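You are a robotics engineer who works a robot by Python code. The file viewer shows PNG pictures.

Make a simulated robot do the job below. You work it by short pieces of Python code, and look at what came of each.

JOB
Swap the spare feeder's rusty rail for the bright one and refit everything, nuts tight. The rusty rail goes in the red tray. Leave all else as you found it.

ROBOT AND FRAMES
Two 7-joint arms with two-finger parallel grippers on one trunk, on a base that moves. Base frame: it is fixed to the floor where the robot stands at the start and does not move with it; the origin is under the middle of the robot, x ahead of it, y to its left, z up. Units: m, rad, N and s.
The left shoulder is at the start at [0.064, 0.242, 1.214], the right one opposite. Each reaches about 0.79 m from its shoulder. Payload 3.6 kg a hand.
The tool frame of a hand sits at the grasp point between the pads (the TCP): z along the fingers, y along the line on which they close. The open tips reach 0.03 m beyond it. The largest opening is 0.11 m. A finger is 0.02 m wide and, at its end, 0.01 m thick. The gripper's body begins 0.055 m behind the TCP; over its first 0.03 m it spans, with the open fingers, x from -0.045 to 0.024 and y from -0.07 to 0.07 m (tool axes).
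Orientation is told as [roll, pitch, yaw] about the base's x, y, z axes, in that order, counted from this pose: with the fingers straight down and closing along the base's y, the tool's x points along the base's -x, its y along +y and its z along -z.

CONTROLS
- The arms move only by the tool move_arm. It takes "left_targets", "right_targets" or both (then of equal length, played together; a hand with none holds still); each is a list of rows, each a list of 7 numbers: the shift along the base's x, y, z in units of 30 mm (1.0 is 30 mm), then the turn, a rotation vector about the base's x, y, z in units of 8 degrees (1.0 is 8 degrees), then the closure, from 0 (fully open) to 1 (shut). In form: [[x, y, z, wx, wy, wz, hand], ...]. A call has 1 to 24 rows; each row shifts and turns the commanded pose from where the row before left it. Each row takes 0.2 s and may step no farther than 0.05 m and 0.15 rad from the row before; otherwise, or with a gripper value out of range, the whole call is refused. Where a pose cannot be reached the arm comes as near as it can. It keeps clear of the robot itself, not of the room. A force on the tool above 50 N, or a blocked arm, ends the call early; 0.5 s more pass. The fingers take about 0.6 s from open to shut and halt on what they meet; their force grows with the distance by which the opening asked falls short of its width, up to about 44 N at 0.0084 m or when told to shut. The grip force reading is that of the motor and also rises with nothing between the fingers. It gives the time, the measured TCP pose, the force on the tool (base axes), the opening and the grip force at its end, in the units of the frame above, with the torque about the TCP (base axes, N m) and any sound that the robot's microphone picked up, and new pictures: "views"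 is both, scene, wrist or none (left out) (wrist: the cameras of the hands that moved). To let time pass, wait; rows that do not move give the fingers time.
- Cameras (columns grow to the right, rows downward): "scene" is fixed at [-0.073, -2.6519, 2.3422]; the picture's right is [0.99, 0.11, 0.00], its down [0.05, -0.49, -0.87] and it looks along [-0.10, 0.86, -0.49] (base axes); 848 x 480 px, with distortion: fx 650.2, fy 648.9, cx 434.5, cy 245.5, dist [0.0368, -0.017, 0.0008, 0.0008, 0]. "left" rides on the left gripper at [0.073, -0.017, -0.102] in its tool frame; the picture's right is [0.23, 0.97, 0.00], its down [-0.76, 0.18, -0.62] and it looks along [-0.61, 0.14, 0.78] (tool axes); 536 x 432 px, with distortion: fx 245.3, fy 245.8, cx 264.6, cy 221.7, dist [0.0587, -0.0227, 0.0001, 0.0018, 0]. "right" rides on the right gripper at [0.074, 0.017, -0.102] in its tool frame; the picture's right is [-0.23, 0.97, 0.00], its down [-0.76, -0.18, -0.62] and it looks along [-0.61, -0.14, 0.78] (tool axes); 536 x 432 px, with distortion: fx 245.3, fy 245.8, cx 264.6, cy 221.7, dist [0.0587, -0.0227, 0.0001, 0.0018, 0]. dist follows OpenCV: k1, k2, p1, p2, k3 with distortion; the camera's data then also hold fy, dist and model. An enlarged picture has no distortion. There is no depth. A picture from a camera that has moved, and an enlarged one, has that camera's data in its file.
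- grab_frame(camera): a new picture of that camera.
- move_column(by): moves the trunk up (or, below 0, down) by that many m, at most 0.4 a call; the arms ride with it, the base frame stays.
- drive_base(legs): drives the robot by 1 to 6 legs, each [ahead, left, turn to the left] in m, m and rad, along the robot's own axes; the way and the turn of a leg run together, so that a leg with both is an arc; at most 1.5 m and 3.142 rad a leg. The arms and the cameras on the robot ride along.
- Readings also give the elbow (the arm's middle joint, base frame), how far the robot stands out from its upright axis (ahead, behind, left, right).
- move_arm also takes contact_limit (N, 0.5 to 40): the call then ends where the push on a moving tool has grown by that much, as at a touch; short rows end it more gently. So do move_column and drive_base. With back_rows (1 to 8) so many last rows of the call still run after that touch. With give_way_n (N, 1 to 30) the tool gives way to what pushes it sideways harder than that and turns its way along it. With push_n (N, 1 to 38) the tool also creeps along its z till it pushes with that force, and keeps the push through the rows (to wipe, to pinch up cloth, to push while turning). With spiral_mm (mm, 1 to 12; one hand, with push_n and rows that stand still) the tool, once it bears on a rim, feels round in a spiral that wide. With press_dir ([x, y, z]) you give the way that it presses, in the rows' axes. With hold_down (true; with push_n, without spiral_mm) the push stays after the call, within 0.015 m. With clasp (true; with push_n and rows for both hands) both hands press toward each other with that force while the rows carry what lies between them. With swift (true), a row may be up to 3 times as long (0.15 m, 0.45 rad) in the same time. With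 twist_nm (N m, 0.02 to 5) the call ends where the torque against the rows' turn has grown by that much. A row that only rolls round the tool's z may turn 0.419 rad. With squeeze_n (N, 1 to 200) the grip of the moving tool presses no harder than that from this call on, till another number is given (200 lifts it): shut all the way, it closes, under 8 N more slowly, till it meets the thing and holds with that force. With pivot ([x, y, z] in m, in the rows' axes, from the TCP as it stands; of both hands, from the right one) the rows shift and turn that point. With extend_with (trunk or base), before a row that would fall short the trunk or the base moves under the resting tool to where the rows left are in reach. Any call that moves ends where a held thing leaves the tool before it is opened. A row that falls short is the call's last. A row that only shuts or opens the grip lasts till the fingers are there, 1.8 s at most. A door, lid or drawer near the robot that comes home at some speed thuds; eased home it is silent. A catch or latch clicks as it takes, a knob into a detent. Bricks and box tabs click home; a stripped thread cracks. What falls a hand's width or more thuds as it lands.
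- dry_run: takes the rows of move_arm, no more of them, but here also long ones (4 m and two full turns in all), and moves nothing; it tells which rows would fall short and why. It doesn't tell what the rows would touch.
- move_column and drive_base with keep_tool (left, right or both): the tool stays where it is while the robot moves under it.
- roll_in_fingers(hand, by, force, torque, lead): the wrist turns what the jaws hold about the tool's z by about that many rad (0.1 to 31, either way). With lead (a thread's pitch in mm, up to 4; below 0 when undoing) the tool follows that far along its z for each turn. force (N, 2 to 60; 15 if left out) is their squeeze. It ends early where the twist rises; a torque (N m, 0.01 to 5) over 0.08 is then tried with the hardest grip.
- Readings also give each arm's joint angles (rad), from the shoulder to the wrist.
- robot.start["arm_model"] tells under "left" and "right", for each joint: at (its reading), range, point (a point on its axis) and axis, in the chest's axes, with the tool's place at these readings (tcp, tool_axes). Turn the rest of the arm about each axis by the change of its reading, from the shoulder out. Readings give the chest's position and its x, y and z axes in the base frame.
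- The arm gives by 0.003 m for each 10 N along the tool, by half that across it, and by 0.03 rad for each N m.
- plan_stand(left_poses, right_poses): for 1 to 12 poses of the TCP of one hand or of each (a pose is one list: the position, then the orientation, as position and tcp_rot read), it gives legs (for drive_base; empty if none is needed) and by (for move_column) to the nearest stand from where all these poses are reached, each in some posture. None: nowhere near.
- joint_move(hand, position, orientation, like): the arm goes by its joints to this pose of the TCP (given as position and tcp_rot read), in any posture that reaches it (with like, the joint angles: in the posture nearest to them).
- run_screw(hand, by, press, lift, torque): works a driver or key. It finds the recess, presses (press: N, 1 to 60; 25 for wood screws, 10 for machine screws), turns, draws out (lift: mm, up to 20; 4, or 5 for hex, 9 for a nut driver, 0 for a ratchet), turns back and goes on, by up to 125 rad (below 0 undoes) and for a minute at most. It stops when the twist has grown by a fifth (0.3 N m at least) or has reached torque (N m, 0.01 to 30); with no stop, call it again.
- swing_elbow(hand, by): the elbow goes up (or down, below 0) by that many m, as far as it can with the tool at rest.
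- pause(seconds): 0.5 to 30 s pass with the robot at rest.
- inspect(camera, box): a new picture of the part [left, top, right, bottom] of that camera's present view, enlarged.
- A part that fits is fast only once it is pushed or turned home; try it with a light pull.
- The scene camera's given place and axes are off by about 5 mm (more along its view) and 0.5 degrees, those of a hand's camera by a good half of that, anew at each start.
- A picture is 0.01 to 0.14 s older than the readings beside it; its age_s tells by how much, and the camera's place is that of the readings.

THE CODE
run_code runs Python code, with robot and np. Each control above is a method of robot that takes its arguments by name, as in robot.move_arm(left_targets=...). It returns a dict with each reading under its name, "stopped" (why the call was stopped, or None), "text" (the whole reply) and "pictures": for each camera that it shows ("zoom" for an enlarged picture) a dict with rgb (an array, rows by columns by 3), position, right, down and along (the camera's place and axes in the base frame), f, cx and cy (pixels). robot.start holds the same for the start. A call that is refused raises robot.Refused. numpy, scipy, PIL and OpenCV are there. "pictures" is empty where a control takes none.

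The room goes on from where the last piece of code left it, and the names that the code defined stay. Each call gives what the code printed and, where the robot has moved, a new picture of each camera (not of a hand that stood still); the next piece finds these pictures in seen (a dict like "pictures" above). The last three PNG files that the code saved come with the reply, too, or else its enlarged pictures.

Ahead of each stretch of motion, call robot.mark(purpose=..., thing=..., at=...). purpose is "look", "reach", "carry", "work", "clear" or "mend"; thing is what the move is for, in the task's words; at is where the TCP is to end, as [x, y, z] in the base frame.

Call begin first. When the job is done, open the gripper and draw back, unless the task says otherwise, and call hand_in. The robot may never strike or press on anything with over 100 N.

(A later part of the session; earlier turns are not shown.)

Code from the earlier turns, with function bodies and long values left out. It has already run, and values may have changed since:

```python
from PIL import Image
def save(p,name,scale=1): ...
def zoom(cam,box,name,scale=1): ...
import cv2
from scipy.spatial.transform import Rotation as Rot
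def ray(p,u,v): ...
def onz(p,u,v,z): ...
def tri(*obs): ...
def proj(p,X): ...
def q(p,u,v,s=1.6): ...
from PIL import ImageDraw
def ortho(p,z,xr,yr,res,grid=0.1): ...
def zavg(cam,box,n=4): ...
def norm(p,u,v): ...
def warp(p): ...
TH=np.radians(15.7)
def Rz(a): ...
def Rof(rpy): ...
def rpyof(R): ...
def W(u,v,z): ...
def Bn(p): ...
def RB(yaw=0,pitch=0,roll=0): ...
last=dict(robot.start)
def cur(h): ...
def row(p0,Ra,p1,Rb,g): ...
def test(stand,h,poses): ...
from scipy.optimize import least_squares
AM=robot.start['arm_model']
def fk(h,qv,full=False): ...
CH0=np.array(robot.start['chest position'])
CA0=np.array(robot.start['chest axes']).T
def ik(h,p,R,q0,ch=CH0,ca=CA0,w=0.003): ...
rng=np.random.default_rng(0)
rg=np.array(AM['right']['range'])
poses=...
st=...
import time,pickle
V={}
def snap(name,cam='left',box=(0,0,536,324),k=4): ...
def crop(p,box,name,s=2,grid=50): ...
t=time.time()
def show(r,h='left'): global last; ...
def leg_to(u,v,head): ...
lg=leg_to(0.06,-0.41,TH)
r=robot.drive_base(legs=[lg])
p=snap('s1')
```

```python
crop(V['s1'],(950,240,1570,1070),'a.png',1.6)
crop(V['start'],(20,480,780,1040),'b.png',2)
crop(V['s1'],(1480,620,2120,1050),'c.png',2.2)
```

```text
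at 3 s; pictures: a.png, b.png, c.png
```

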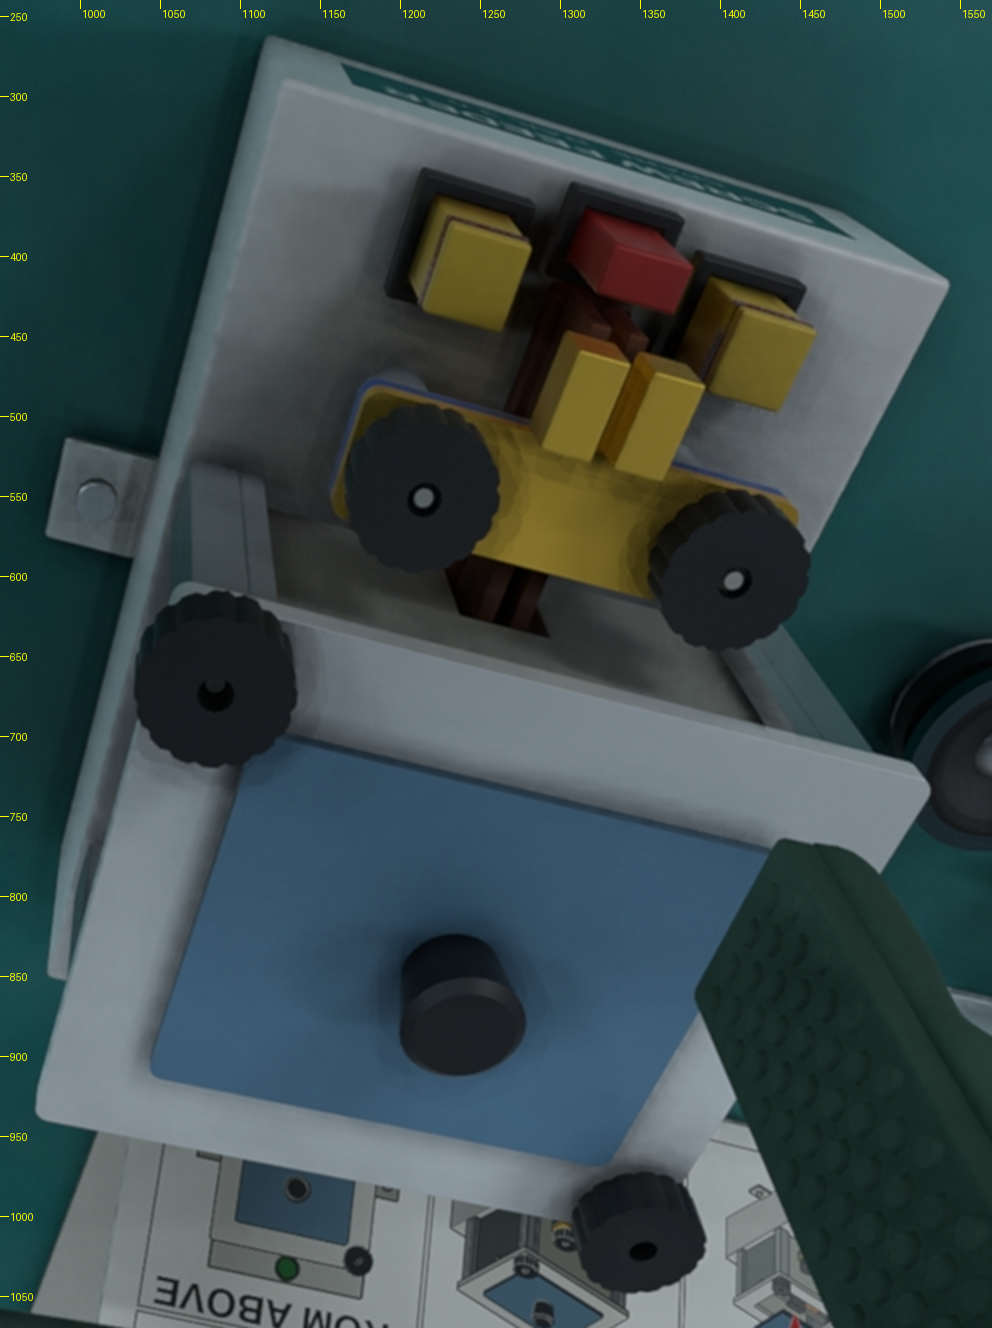

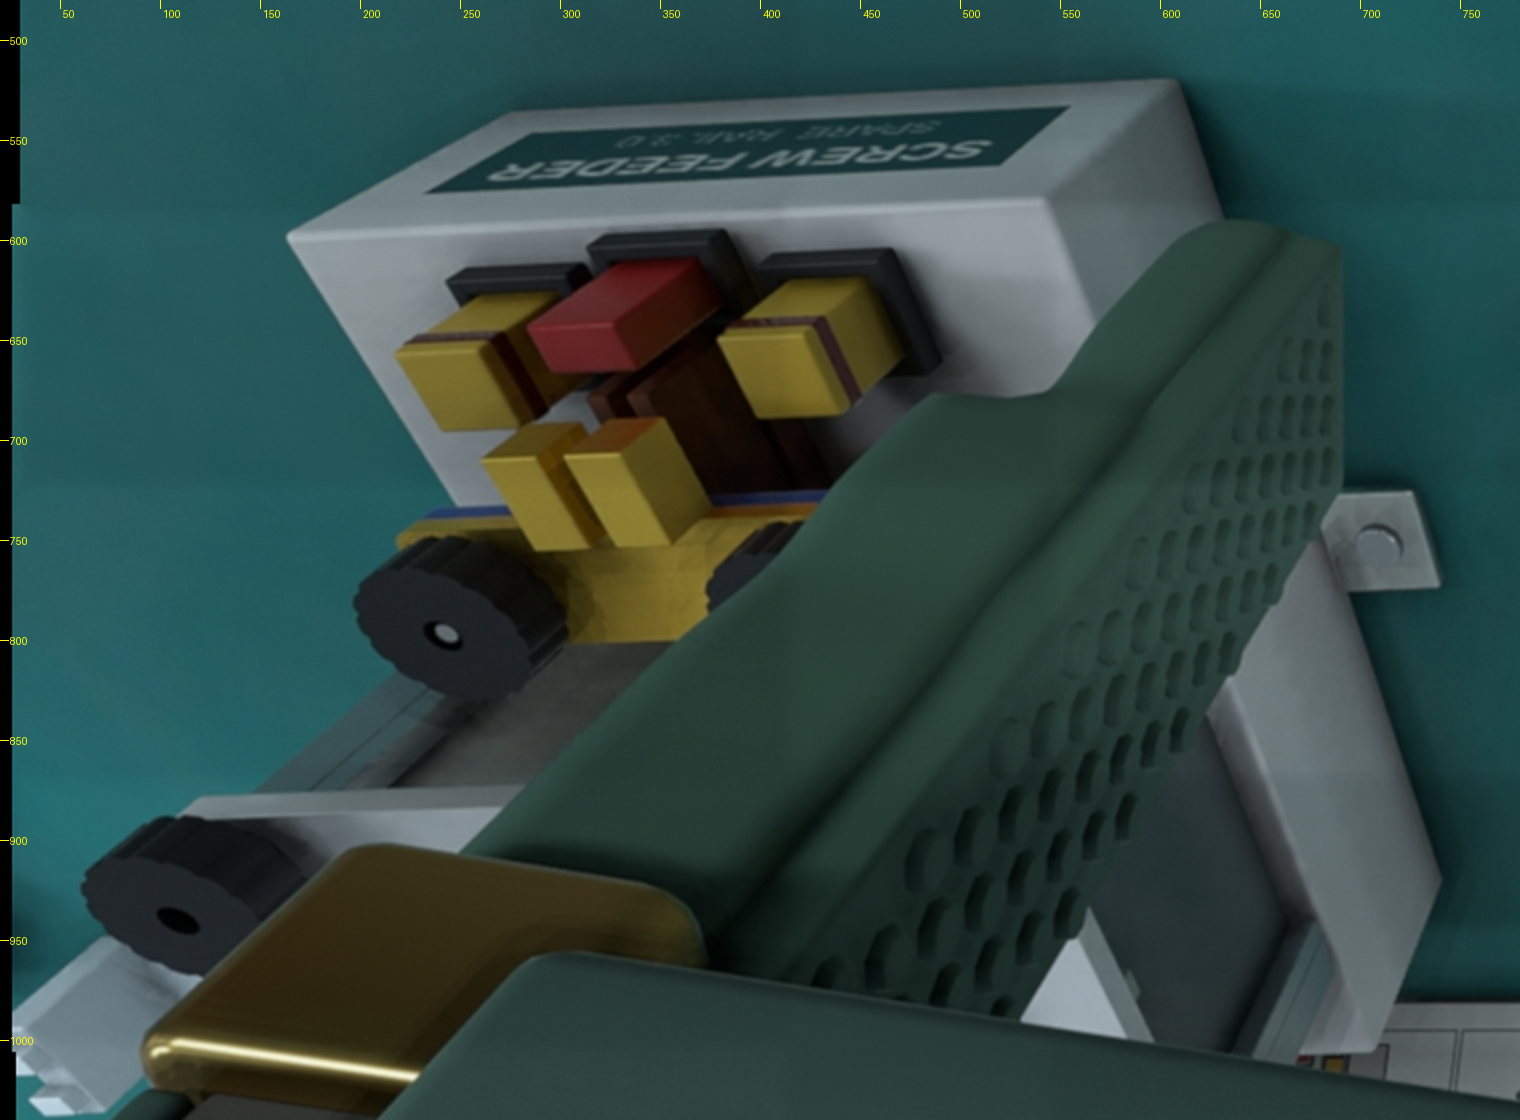

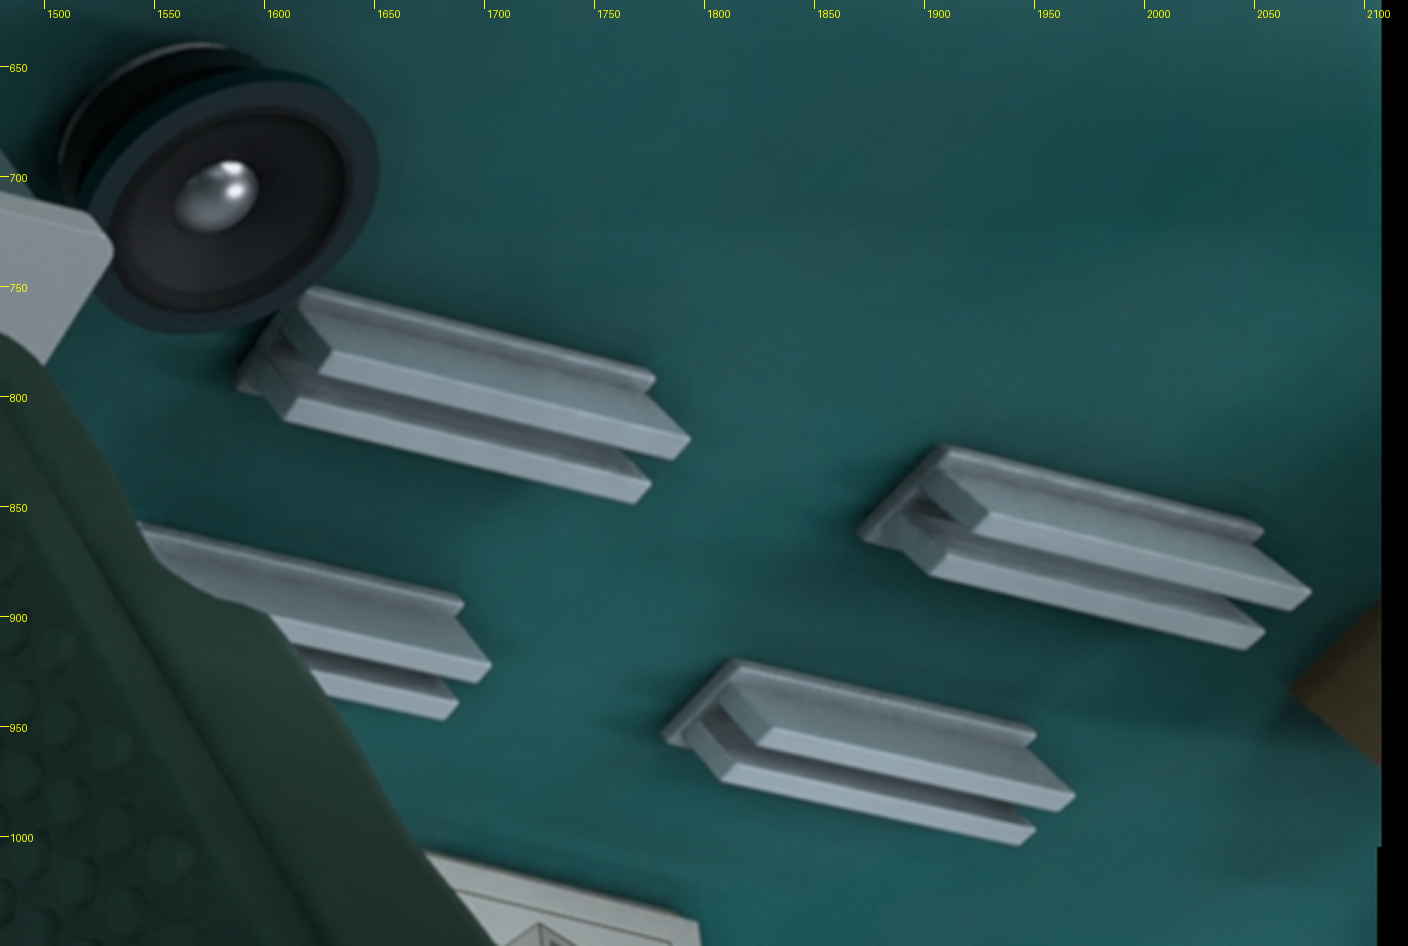

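```python
OBS={}
def add(view,org,s,**pts):
    for k,(u,v) in pts.items(): OBS.setdefault(k,{})[view]=(org[0]+(u+.5)/s-.5,org[1]+(v+.5)/s-.5)
add('s1',(950,240),1.6,bTFR=(284,81),bTFL=(948,283),bBFR=(268,37),labBR=(340,63),labTL=(857,240),studR=(424,498),studL=(734,580),nutA=(216,695),nutB=(642,1251),knob=(462,1032),yR_FR=(451,222),yR_FL=(530,245),yR_RL=(501,331),tabL_FR=(652,372),tabL_FL=(704,386),tabL_RL=(664,479),tabR_FL=(628,362),tabR_RL=(592,461))
add('start',(20,480),2,bTFR=(287,236),bTFL=(1045,200),bBFR=(513,112),labBR=(530,134),labTL=(1000,165),studR=(446,633),nutA=(178,920),yR_FR=(396,352),yR_FL=(487,347),yR_RL=(533,427),tabL_FR=(565,456),tabL_FL=(620,454),tabL_RL=(671,544),tabR_FL=(537,457),tabR_RL=(589,549))
add('s1',(1480,620),2.2,st1_FR=(331,351),st1_FL=(691,438),st1_RL=(634,503),st1_RR=(284,419),st2_FL=(492,664),st2_RL=(443,720))
crop(V['start'],(780,660,1560,1100),'a.png',2)
for k,o in OBS.items():
    if len(o)>1:
        X,e=tri(*[(V[n],*uv) for n,uv in o.items()]);print(k,Bn(X),e)
```

```text
bTFR [ 0.3767 -0.3795  0.8109] [0.0, 0.0]
bTFL [ 0.376  -0.2528  0.8116] [0.0002, 0.0002]
bBFR [ 0.3766 -0.3794  0.7517] [0.0001, 0.0001]
labBR [ 0.3758 -0.3659  0.7672] [0.0001, 0.0001]
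labTL [ 0.3751 -0.2662  0.7969] [0.0001, 0.0001]
studR [ 0.4219 -0.3442  0.8628] [0.0002, 0.0002]
nutA [ 0.4467 -0.3738  0.9014] [0.0003, 0.0003]
yR_FR [ 0.3863 -0.3493  0.8365] [0.0002, 0.0002]
yR_FL [ 0.3863 -0.3353  0.8359] [0.0002, 0.0002]
yR_RL [ 0.3999 -0.3349  0.8364] [0.0002, 0.0002]
tabL_FR [ 0.3952 -0.3144  0.857 ] [0.0, 0.0]
tabL_FL [ 0.395  -0.3055  0.8575] [0.0, 0.0]
tabL_RL [ 0.4103 -0.3052  0.8579] [0.0, 0.0]
tabR_FL [ 0.395  -0.3187  0.8569] [0.0002, 0.0002]
tabR_RL [ 0.4106 -0.3182  0.858 ] [0.0, 0.0]
at 3 s; pictures: a.png
```

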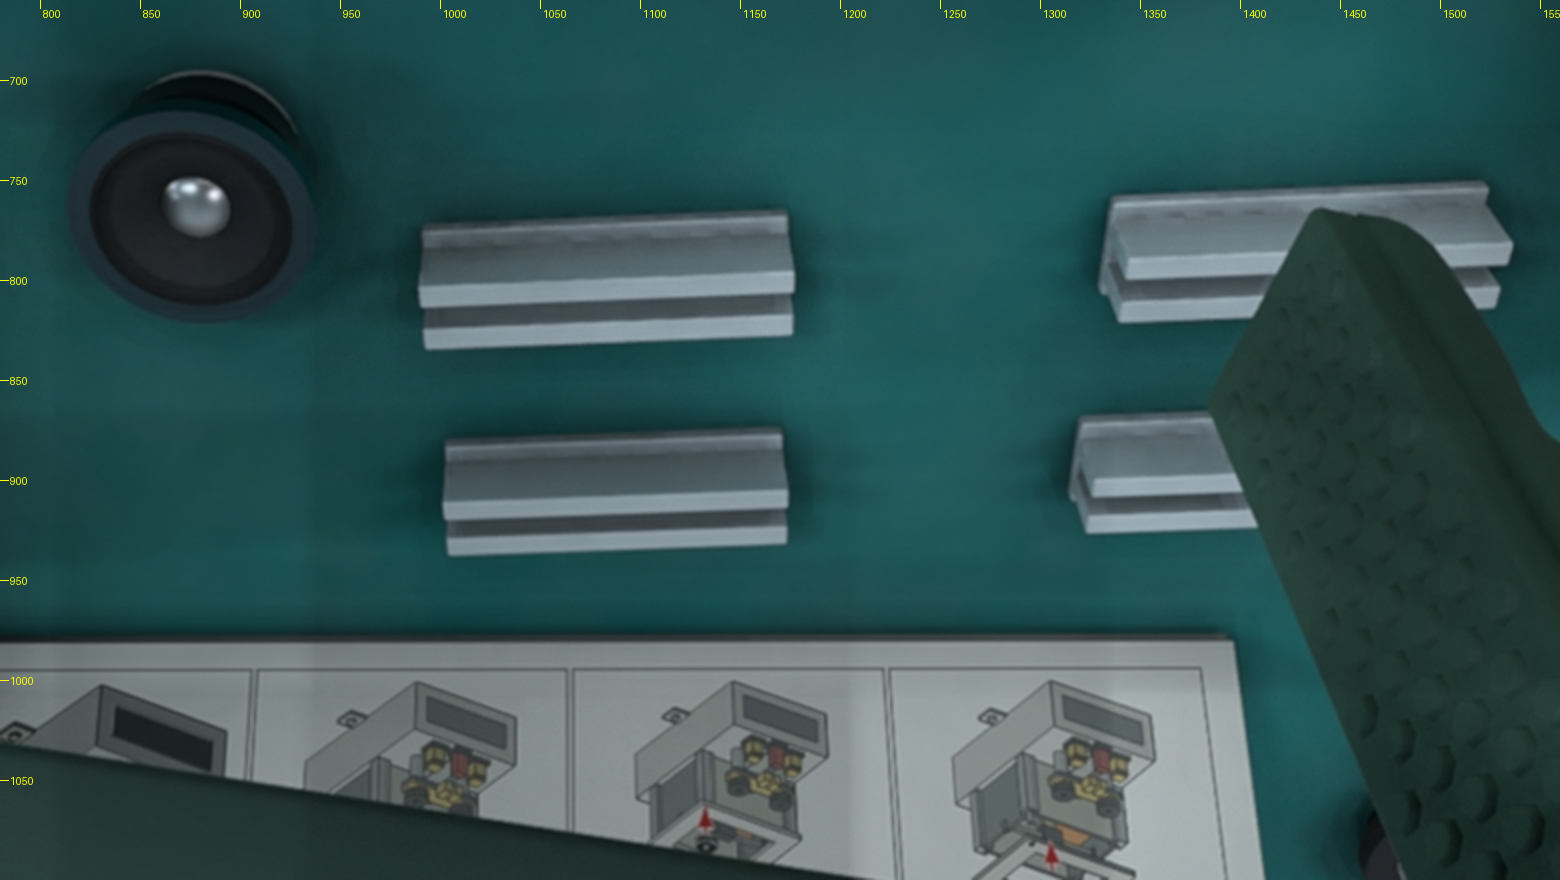

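```python
add('start',(780,660),2,st1_FR=(419,286),st1_FL=(794,271),st1_RL=(792,335),st1_RR=(425,349),st2_FL=(788,490),st2_RL=(786,544))
for k in ['st1_FR','st1_FL','st1_RL','st1_RR','st2_FL','st2_RL']:
    X,e=tri(*[(V[n],*uv) for n,uv in OBS[k].items()]);print(k,Bn(X),e)
p=V['s1']
def T2W(p,x): return p['tcp']+p['R']@np.array(x,float)
for n in V:
    p=V[n];print(n,p['R'].T@(p['position']-p['tcp']),p['R'].T@p['right'],p['R'].T@p['down'],p['R'].T@p['along'])
for sx in (1,-1):
    for sy in (-1,1): print(sx,sy,proj(p,T2W(p,[0.01*sx,0.055*sy,0.03])))
def onzB(view,u,v,z,org=(0,0),s=1): return Bn(onz(V[view],org[0]+(u+.5)/s-.5,org[1]+(v+.5)/s-.5,z))
o=(950,240)
for n,(u,v,z) in dict(nutB=(642,1251,0.9014),studL=(734,580,0.8628),frFR=(177,585,0.889),frFL=(936,780,0.889),frRR=(33,1118,0.889),lidRR=(149,1075,0.892),lidRL=(610,1167,0.892),knob=(462,1032,0.906),knobbase=(450,980,0.892)).items(): print(n,onzB('s1',u,v,z,o,1.6))
a=crop(p,(560,560,760,800),None,4,20);b=crop(p,(1360,730,1560,970),None,4,20)
im=Image.new('RGB',(1600,960));im.paste(a,(0,0));im.paste(b,(800,0));im.save('a.png')
```

```text
st1_FR [ 0.4944 -0.1206  0.7728] [0.0001, 0.0001]
st1_FL [ 0.4935 -0.0411  0.7737] [0.0, 0.0]
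st1_RL [ 0.5098 -0.0411  0.7739] [0.0001, 0.0001]
st1_RR [ 0.51   -0.1206  0.7737] [0.0001, 0.0001]
st2_FL [ 0.5535 -0.0407  0.7736] [0.0001, 0.0001]
st2_RL [ 0.5698 -0.0408  0.7737] [0.0001, 0.0001]
start [ 0.0739 -0.0169 -0.1018] [0.2266 0.974  0.0009] [-0.7615  0.1778 -0.6233] [-0.6073  0.1405  0.782 ]
s1 [ 0.0725 -0.0178 -0.1024] [ 0.2284  0.9736 -0.0013] [-0.7617  0.1779 -0.623 ] [-0.6063  0.1433  0.7823]
1 -1 [[693.1121 588.08  ]]
1 1 [[1422.7499  745.4602]]
-1 -1 [[692.7539 713.3159]]
-1 1 [[1368.4879  847.0298]]
nutB [ 0.5419 -0.2579  0.9014]
studL [ 0.4217 -0.2879  0.8628]
frFR [ 0.4366 -0.3826  0.889 ]
frFL [ 0.4368 -0.251   0.889 ]
frRR [ 0.5493 -0.3818  0.889 ]
lidRR [ 0.5303 -0.363   0.892 ]
lidRL [ 0.5299 -0.2681  0.892 ]
knob [ 0.4955 -0.3154  0.906 ]
knobbase [ 0.4946 -0.3158  0.892 ]
at 3 s; pictures: a.png
```

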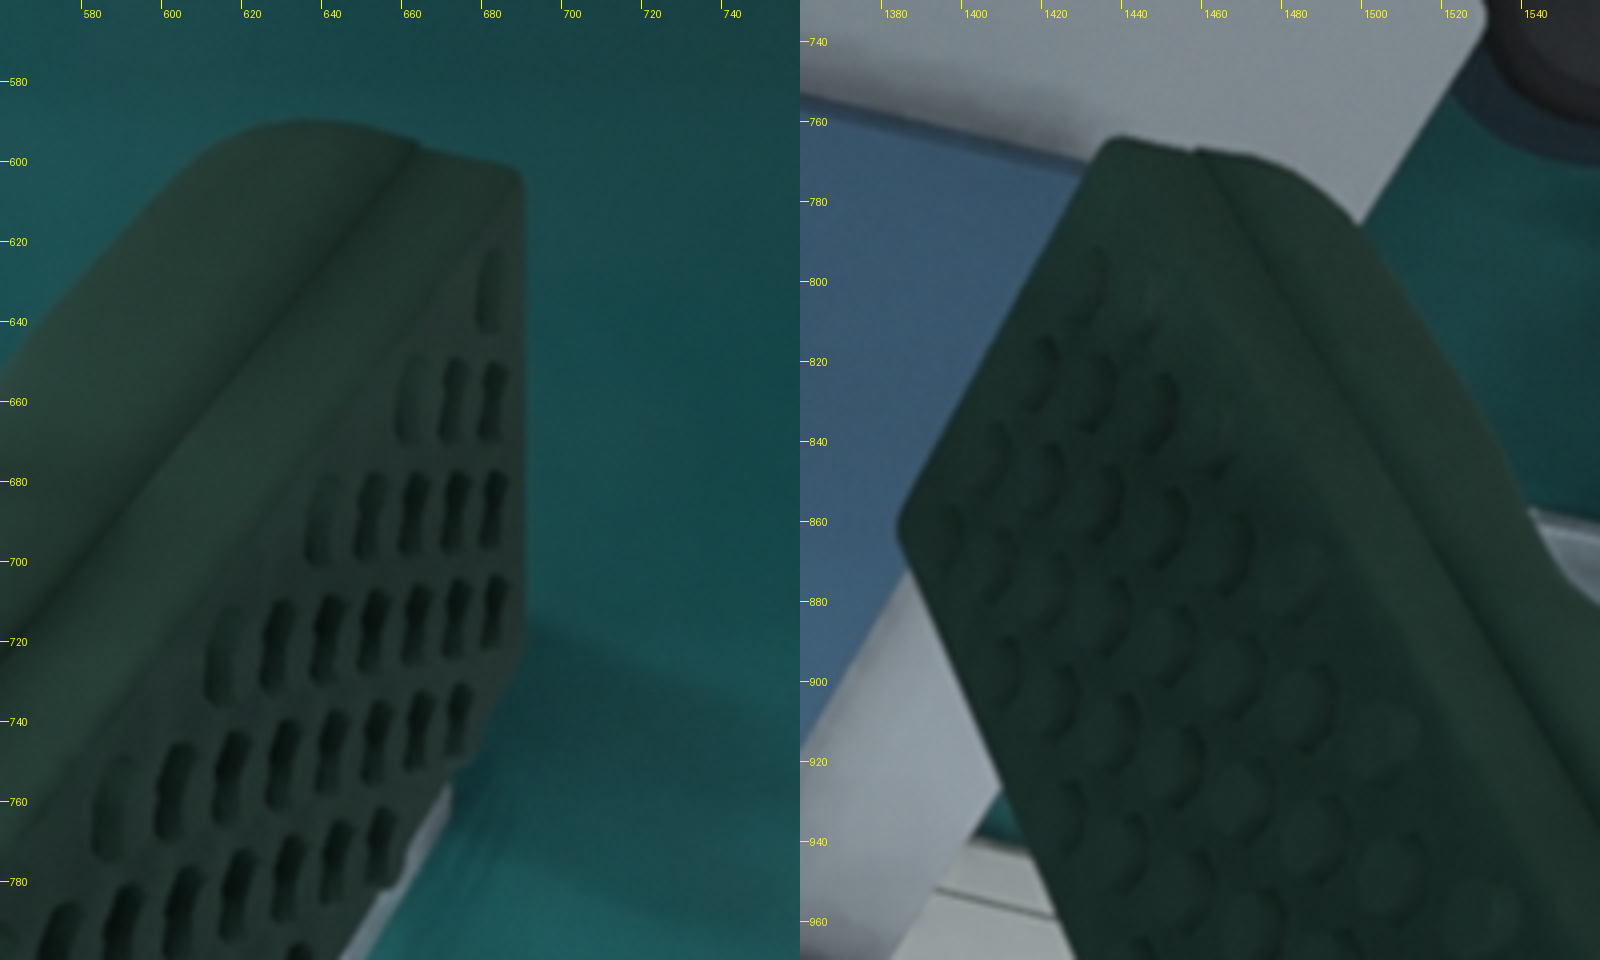

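```python
from scipy.spatial.transform import Slerp
TH0=TH
CMD={'left':[*cur('left'),0.0]}
LOG=[]
def gw(w): return float(np.clip(1-w/0.11,0,1))
def plan(wps,h='left',vmax=0.042,wmax=0.135,rad=0.03,acc=0.014,vend=None):
    # wps: (pos in bench frame, R or None, closure or None)
    p,R,g=CMD[h];P=[p];Rs=[R];Gs=[g]
    for w in wps:
        P.append(W(*w[0]));Rs.append(Rs[-1] if len(w)<2 or w[1] is None else w[1]);Gs.append(Gs[-1] if len(w)<3 or w[2] is None else w[2])
    P=np.array(P);n=len(P)-1;sl=Slerp(np.arange(n+1),Rot.from_matrix(np.array(Rs)))
    ts=np.linspace(0,n,200*n+1);pos=np.stack([np.interp(ts,np.arange(n+1),P[:,k]) for k in range(3)],1)
    Ls=np.linalg.norm(np.diff(P,axis=0),axis=1)
    for i in range(1,n):
        r=min(rad,0.48*Ls[i-1],0.48*Ls[i])
        if r<1e-4: continue
        ta,tb=i-r/Ls[i-1],i+r/Ls[i];a=P[i]+(P[i-1]-P[i])*r/Ls[i-1];b=P[i]+(P[i+1]-P[i])*r/Ls[i]
        m=(ts>=ta)&(ts<=tb);s=np.interp(ts[m],[ta,i,tb],[0,.5,1])[:,None];pos[m]=(1-s)**2*a+2*s*(1-s)*P[i]+s*s*b
    rs=sl(ts);dl=np.linalg.norm(np.diff(pos,axis=0),axis=1);da=(rs[1:]*rs[:-1].inv()).magnitude()
    c=np.r_[0,np.cumsum(np.maximum(np.maximum(dl,da*vmax/wmax),1e-9))];Lt=c[-1]
    for N in range(1,200):
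        k=np.arange(N);v=np.minimum(vmax,np.minimum((k+1)*acc,(N-k)*acc*0.8))
        if v.sum()>=Lt: break
    sN=np.cumsum(v)/v.sum()*Lt;tN=np.interp(sN,c,ts).clip(0,n)
    rows=[];p0,Ra=P[0],Rs[0]
    for t in tN:
        p1=np.array([np.interp(t,ts,pos[:,k]) for k in range(3)]);Rb=sl([t]).as_matrix()[0]
        rows.append([float(x) for x in row(p0,Ra,p1,Rb,np.interp(t,np.arange(n+1),Gs))]);p0,Ra=p1,Rb
    return rows,[P[-1],Rs[-1],Gs[-1]]
def go(wps,h='left',vmax=0.042,rad=0.03,acc=0.014,hold=0,dry=False,wmax=0.135,**kw):
    rows,end=plan(wps,h,vmax=vmax,rad=rad,acc=acc,wmax=wmax);rows+=[[0,0,0,0,0,0,end[2]]]*hold
    if dry:
        print(len(rows),robot.dry_run(**{h+'_targets':rows[:24]})['text']);return
    if len(rows)>24: print('rows',len(rows))
    for i in range(0,len(rows),24):
        r=robot.move_arm(**{h+'_targets':rows[i:i+24]},views='wrist',**kw)
        if r['stopped']: break
    show(r,h);rec(r,h)
    if r['stopped'] or any(k in kw for k in('push_n','give_way_n')): CMD[h]=[*cur(h),end[2]]
    else: CMD[h]=end
    return r
def rec(r,h='left'):
    c=r['pictures'].get(h) or robot.grab_frame(camera=h)['pictures'][h]
    p,R=cur(h);Rc=np.stack([c['right'],c['down'],c['along']],1)
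    LOG.append(dict(p=p,R=R,cp=np.array(c['position']),cR=Rc,q=last[h+'_joint angles']))
def grip(g,h='left',n=1,**kw):
    r=robot.move_arm(**{h+'_targets':[[0,0,0,0,0,0,g]]*n},views='wrist',**kw);show(r,h);rec(r,h);CMD[h][2]=g;return r
def mark(purpose,thing,at): robot.mark(purpose=purpose,thing=thing,at=[float(x) for x in W(*at)])
for n in V: LOG.append(dict(p=V[n]['tcp'],R=V[n]['R'],cp=V[n]['position'],cR=np.stack([V[n][k] for k in('right','down','along')],1)))
mark('reach','feeder lid',(0.495,-0.316,0.925))
r=go([((0.492,-0.316,0.975),RB(0.3),gw(0.06))])
p=snap('s2');save(p,'a.png',0.75)
for l in LOG: print(l['R'].T@(l['cp']-l['p']),Rot.from_matrix(l['R'].T@l['cR']).as_rotvec())
```

```text
t 5.2 stop None uvz [ 0.4904 -0.3143  0.9756] rpy [ 0.17 -0.29  0.4 ] F [-0.1 -0.4 -1. ] T [-0.02  0.02  0.01] w 0.0603 g 0.1
    left joints allow a turn about the tool's z of: [5.411, -1.571]
[ 0.0739 -0.0169 -0.1018] [-0.5667 -0.4513  1.2877]
[ 0.0725 -0.0178 -0.1024] [-0.5682 -0.4486  1.2867]
[ 0.0718 -0.0181 -0.1025] [-0.5684 -0.4507  1.2865]
at 5 s; pictures: scene, left, a.png
```

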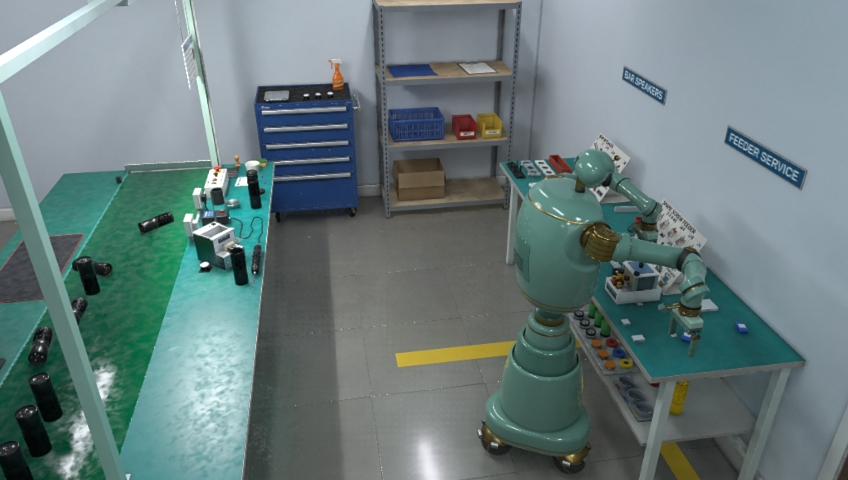

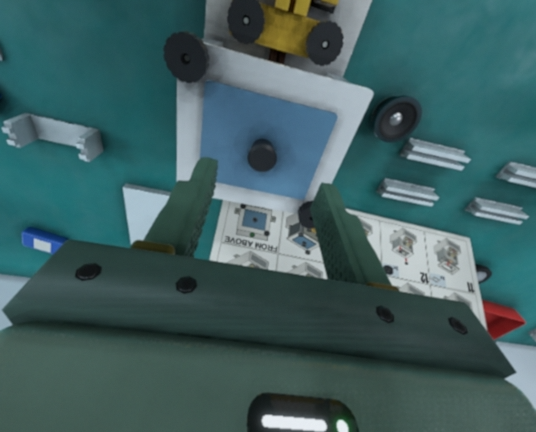

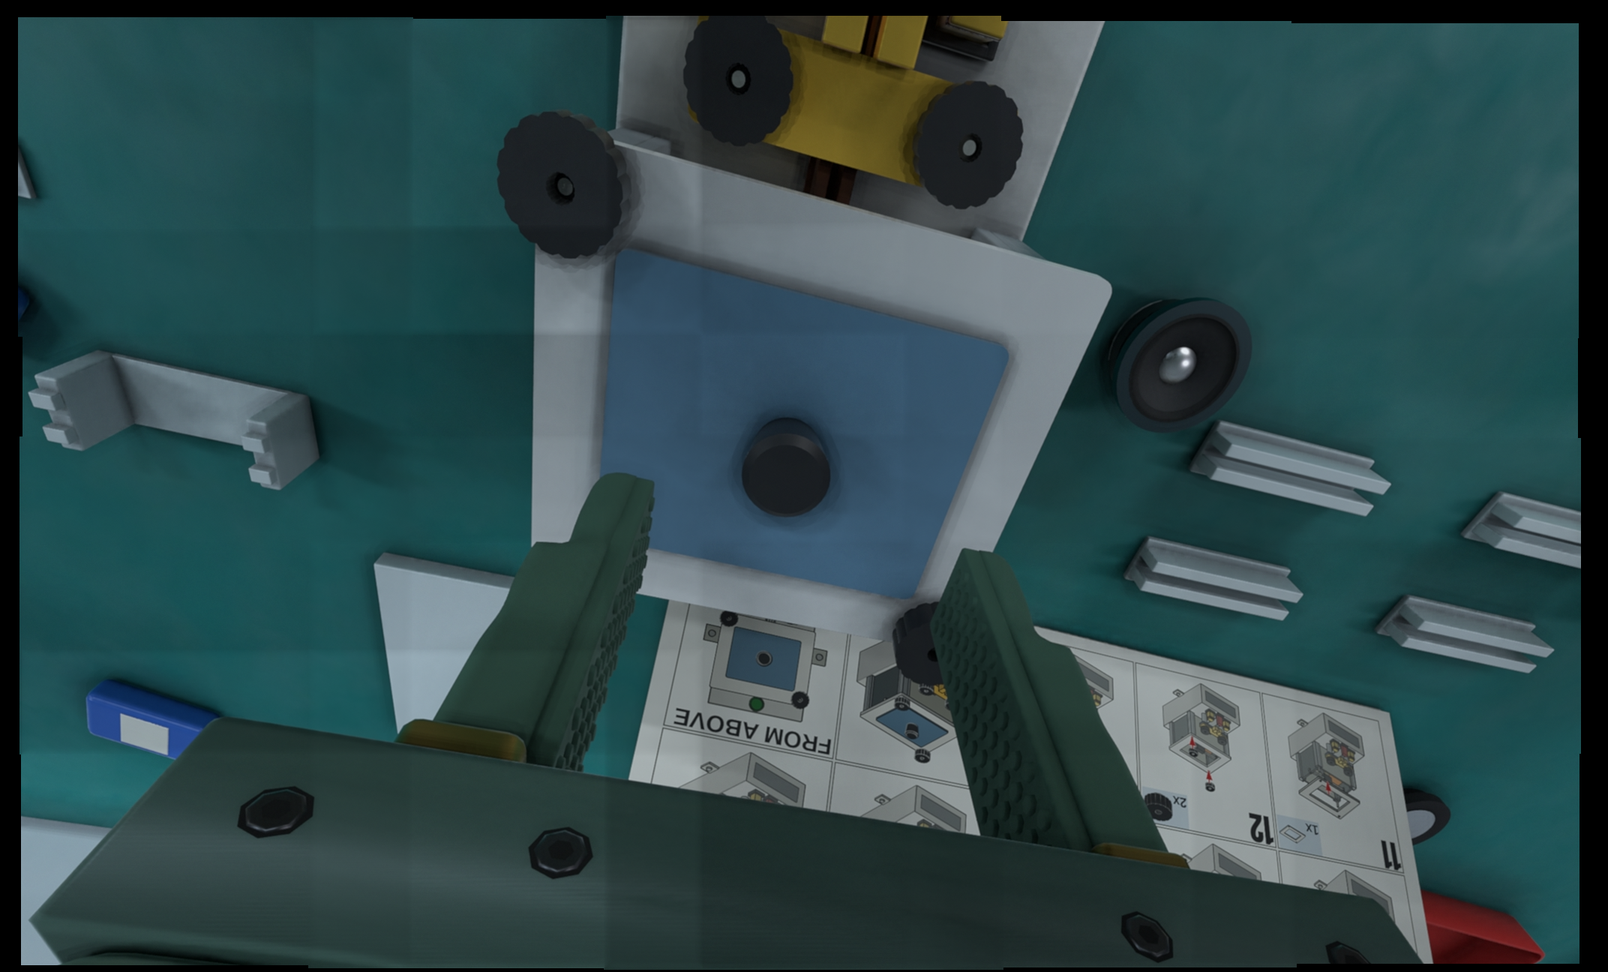

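```python
p=V['s2']
crop(p,(640,10,1520,560),'a.png',1.8)
crop(p,(700,500,1420,950),'b.png',2.2)
crop(p,(1440,380,2110,920),'c.png',2.2)
```

```text
at 5 s; pictures: a.png, b.png, c.png
```

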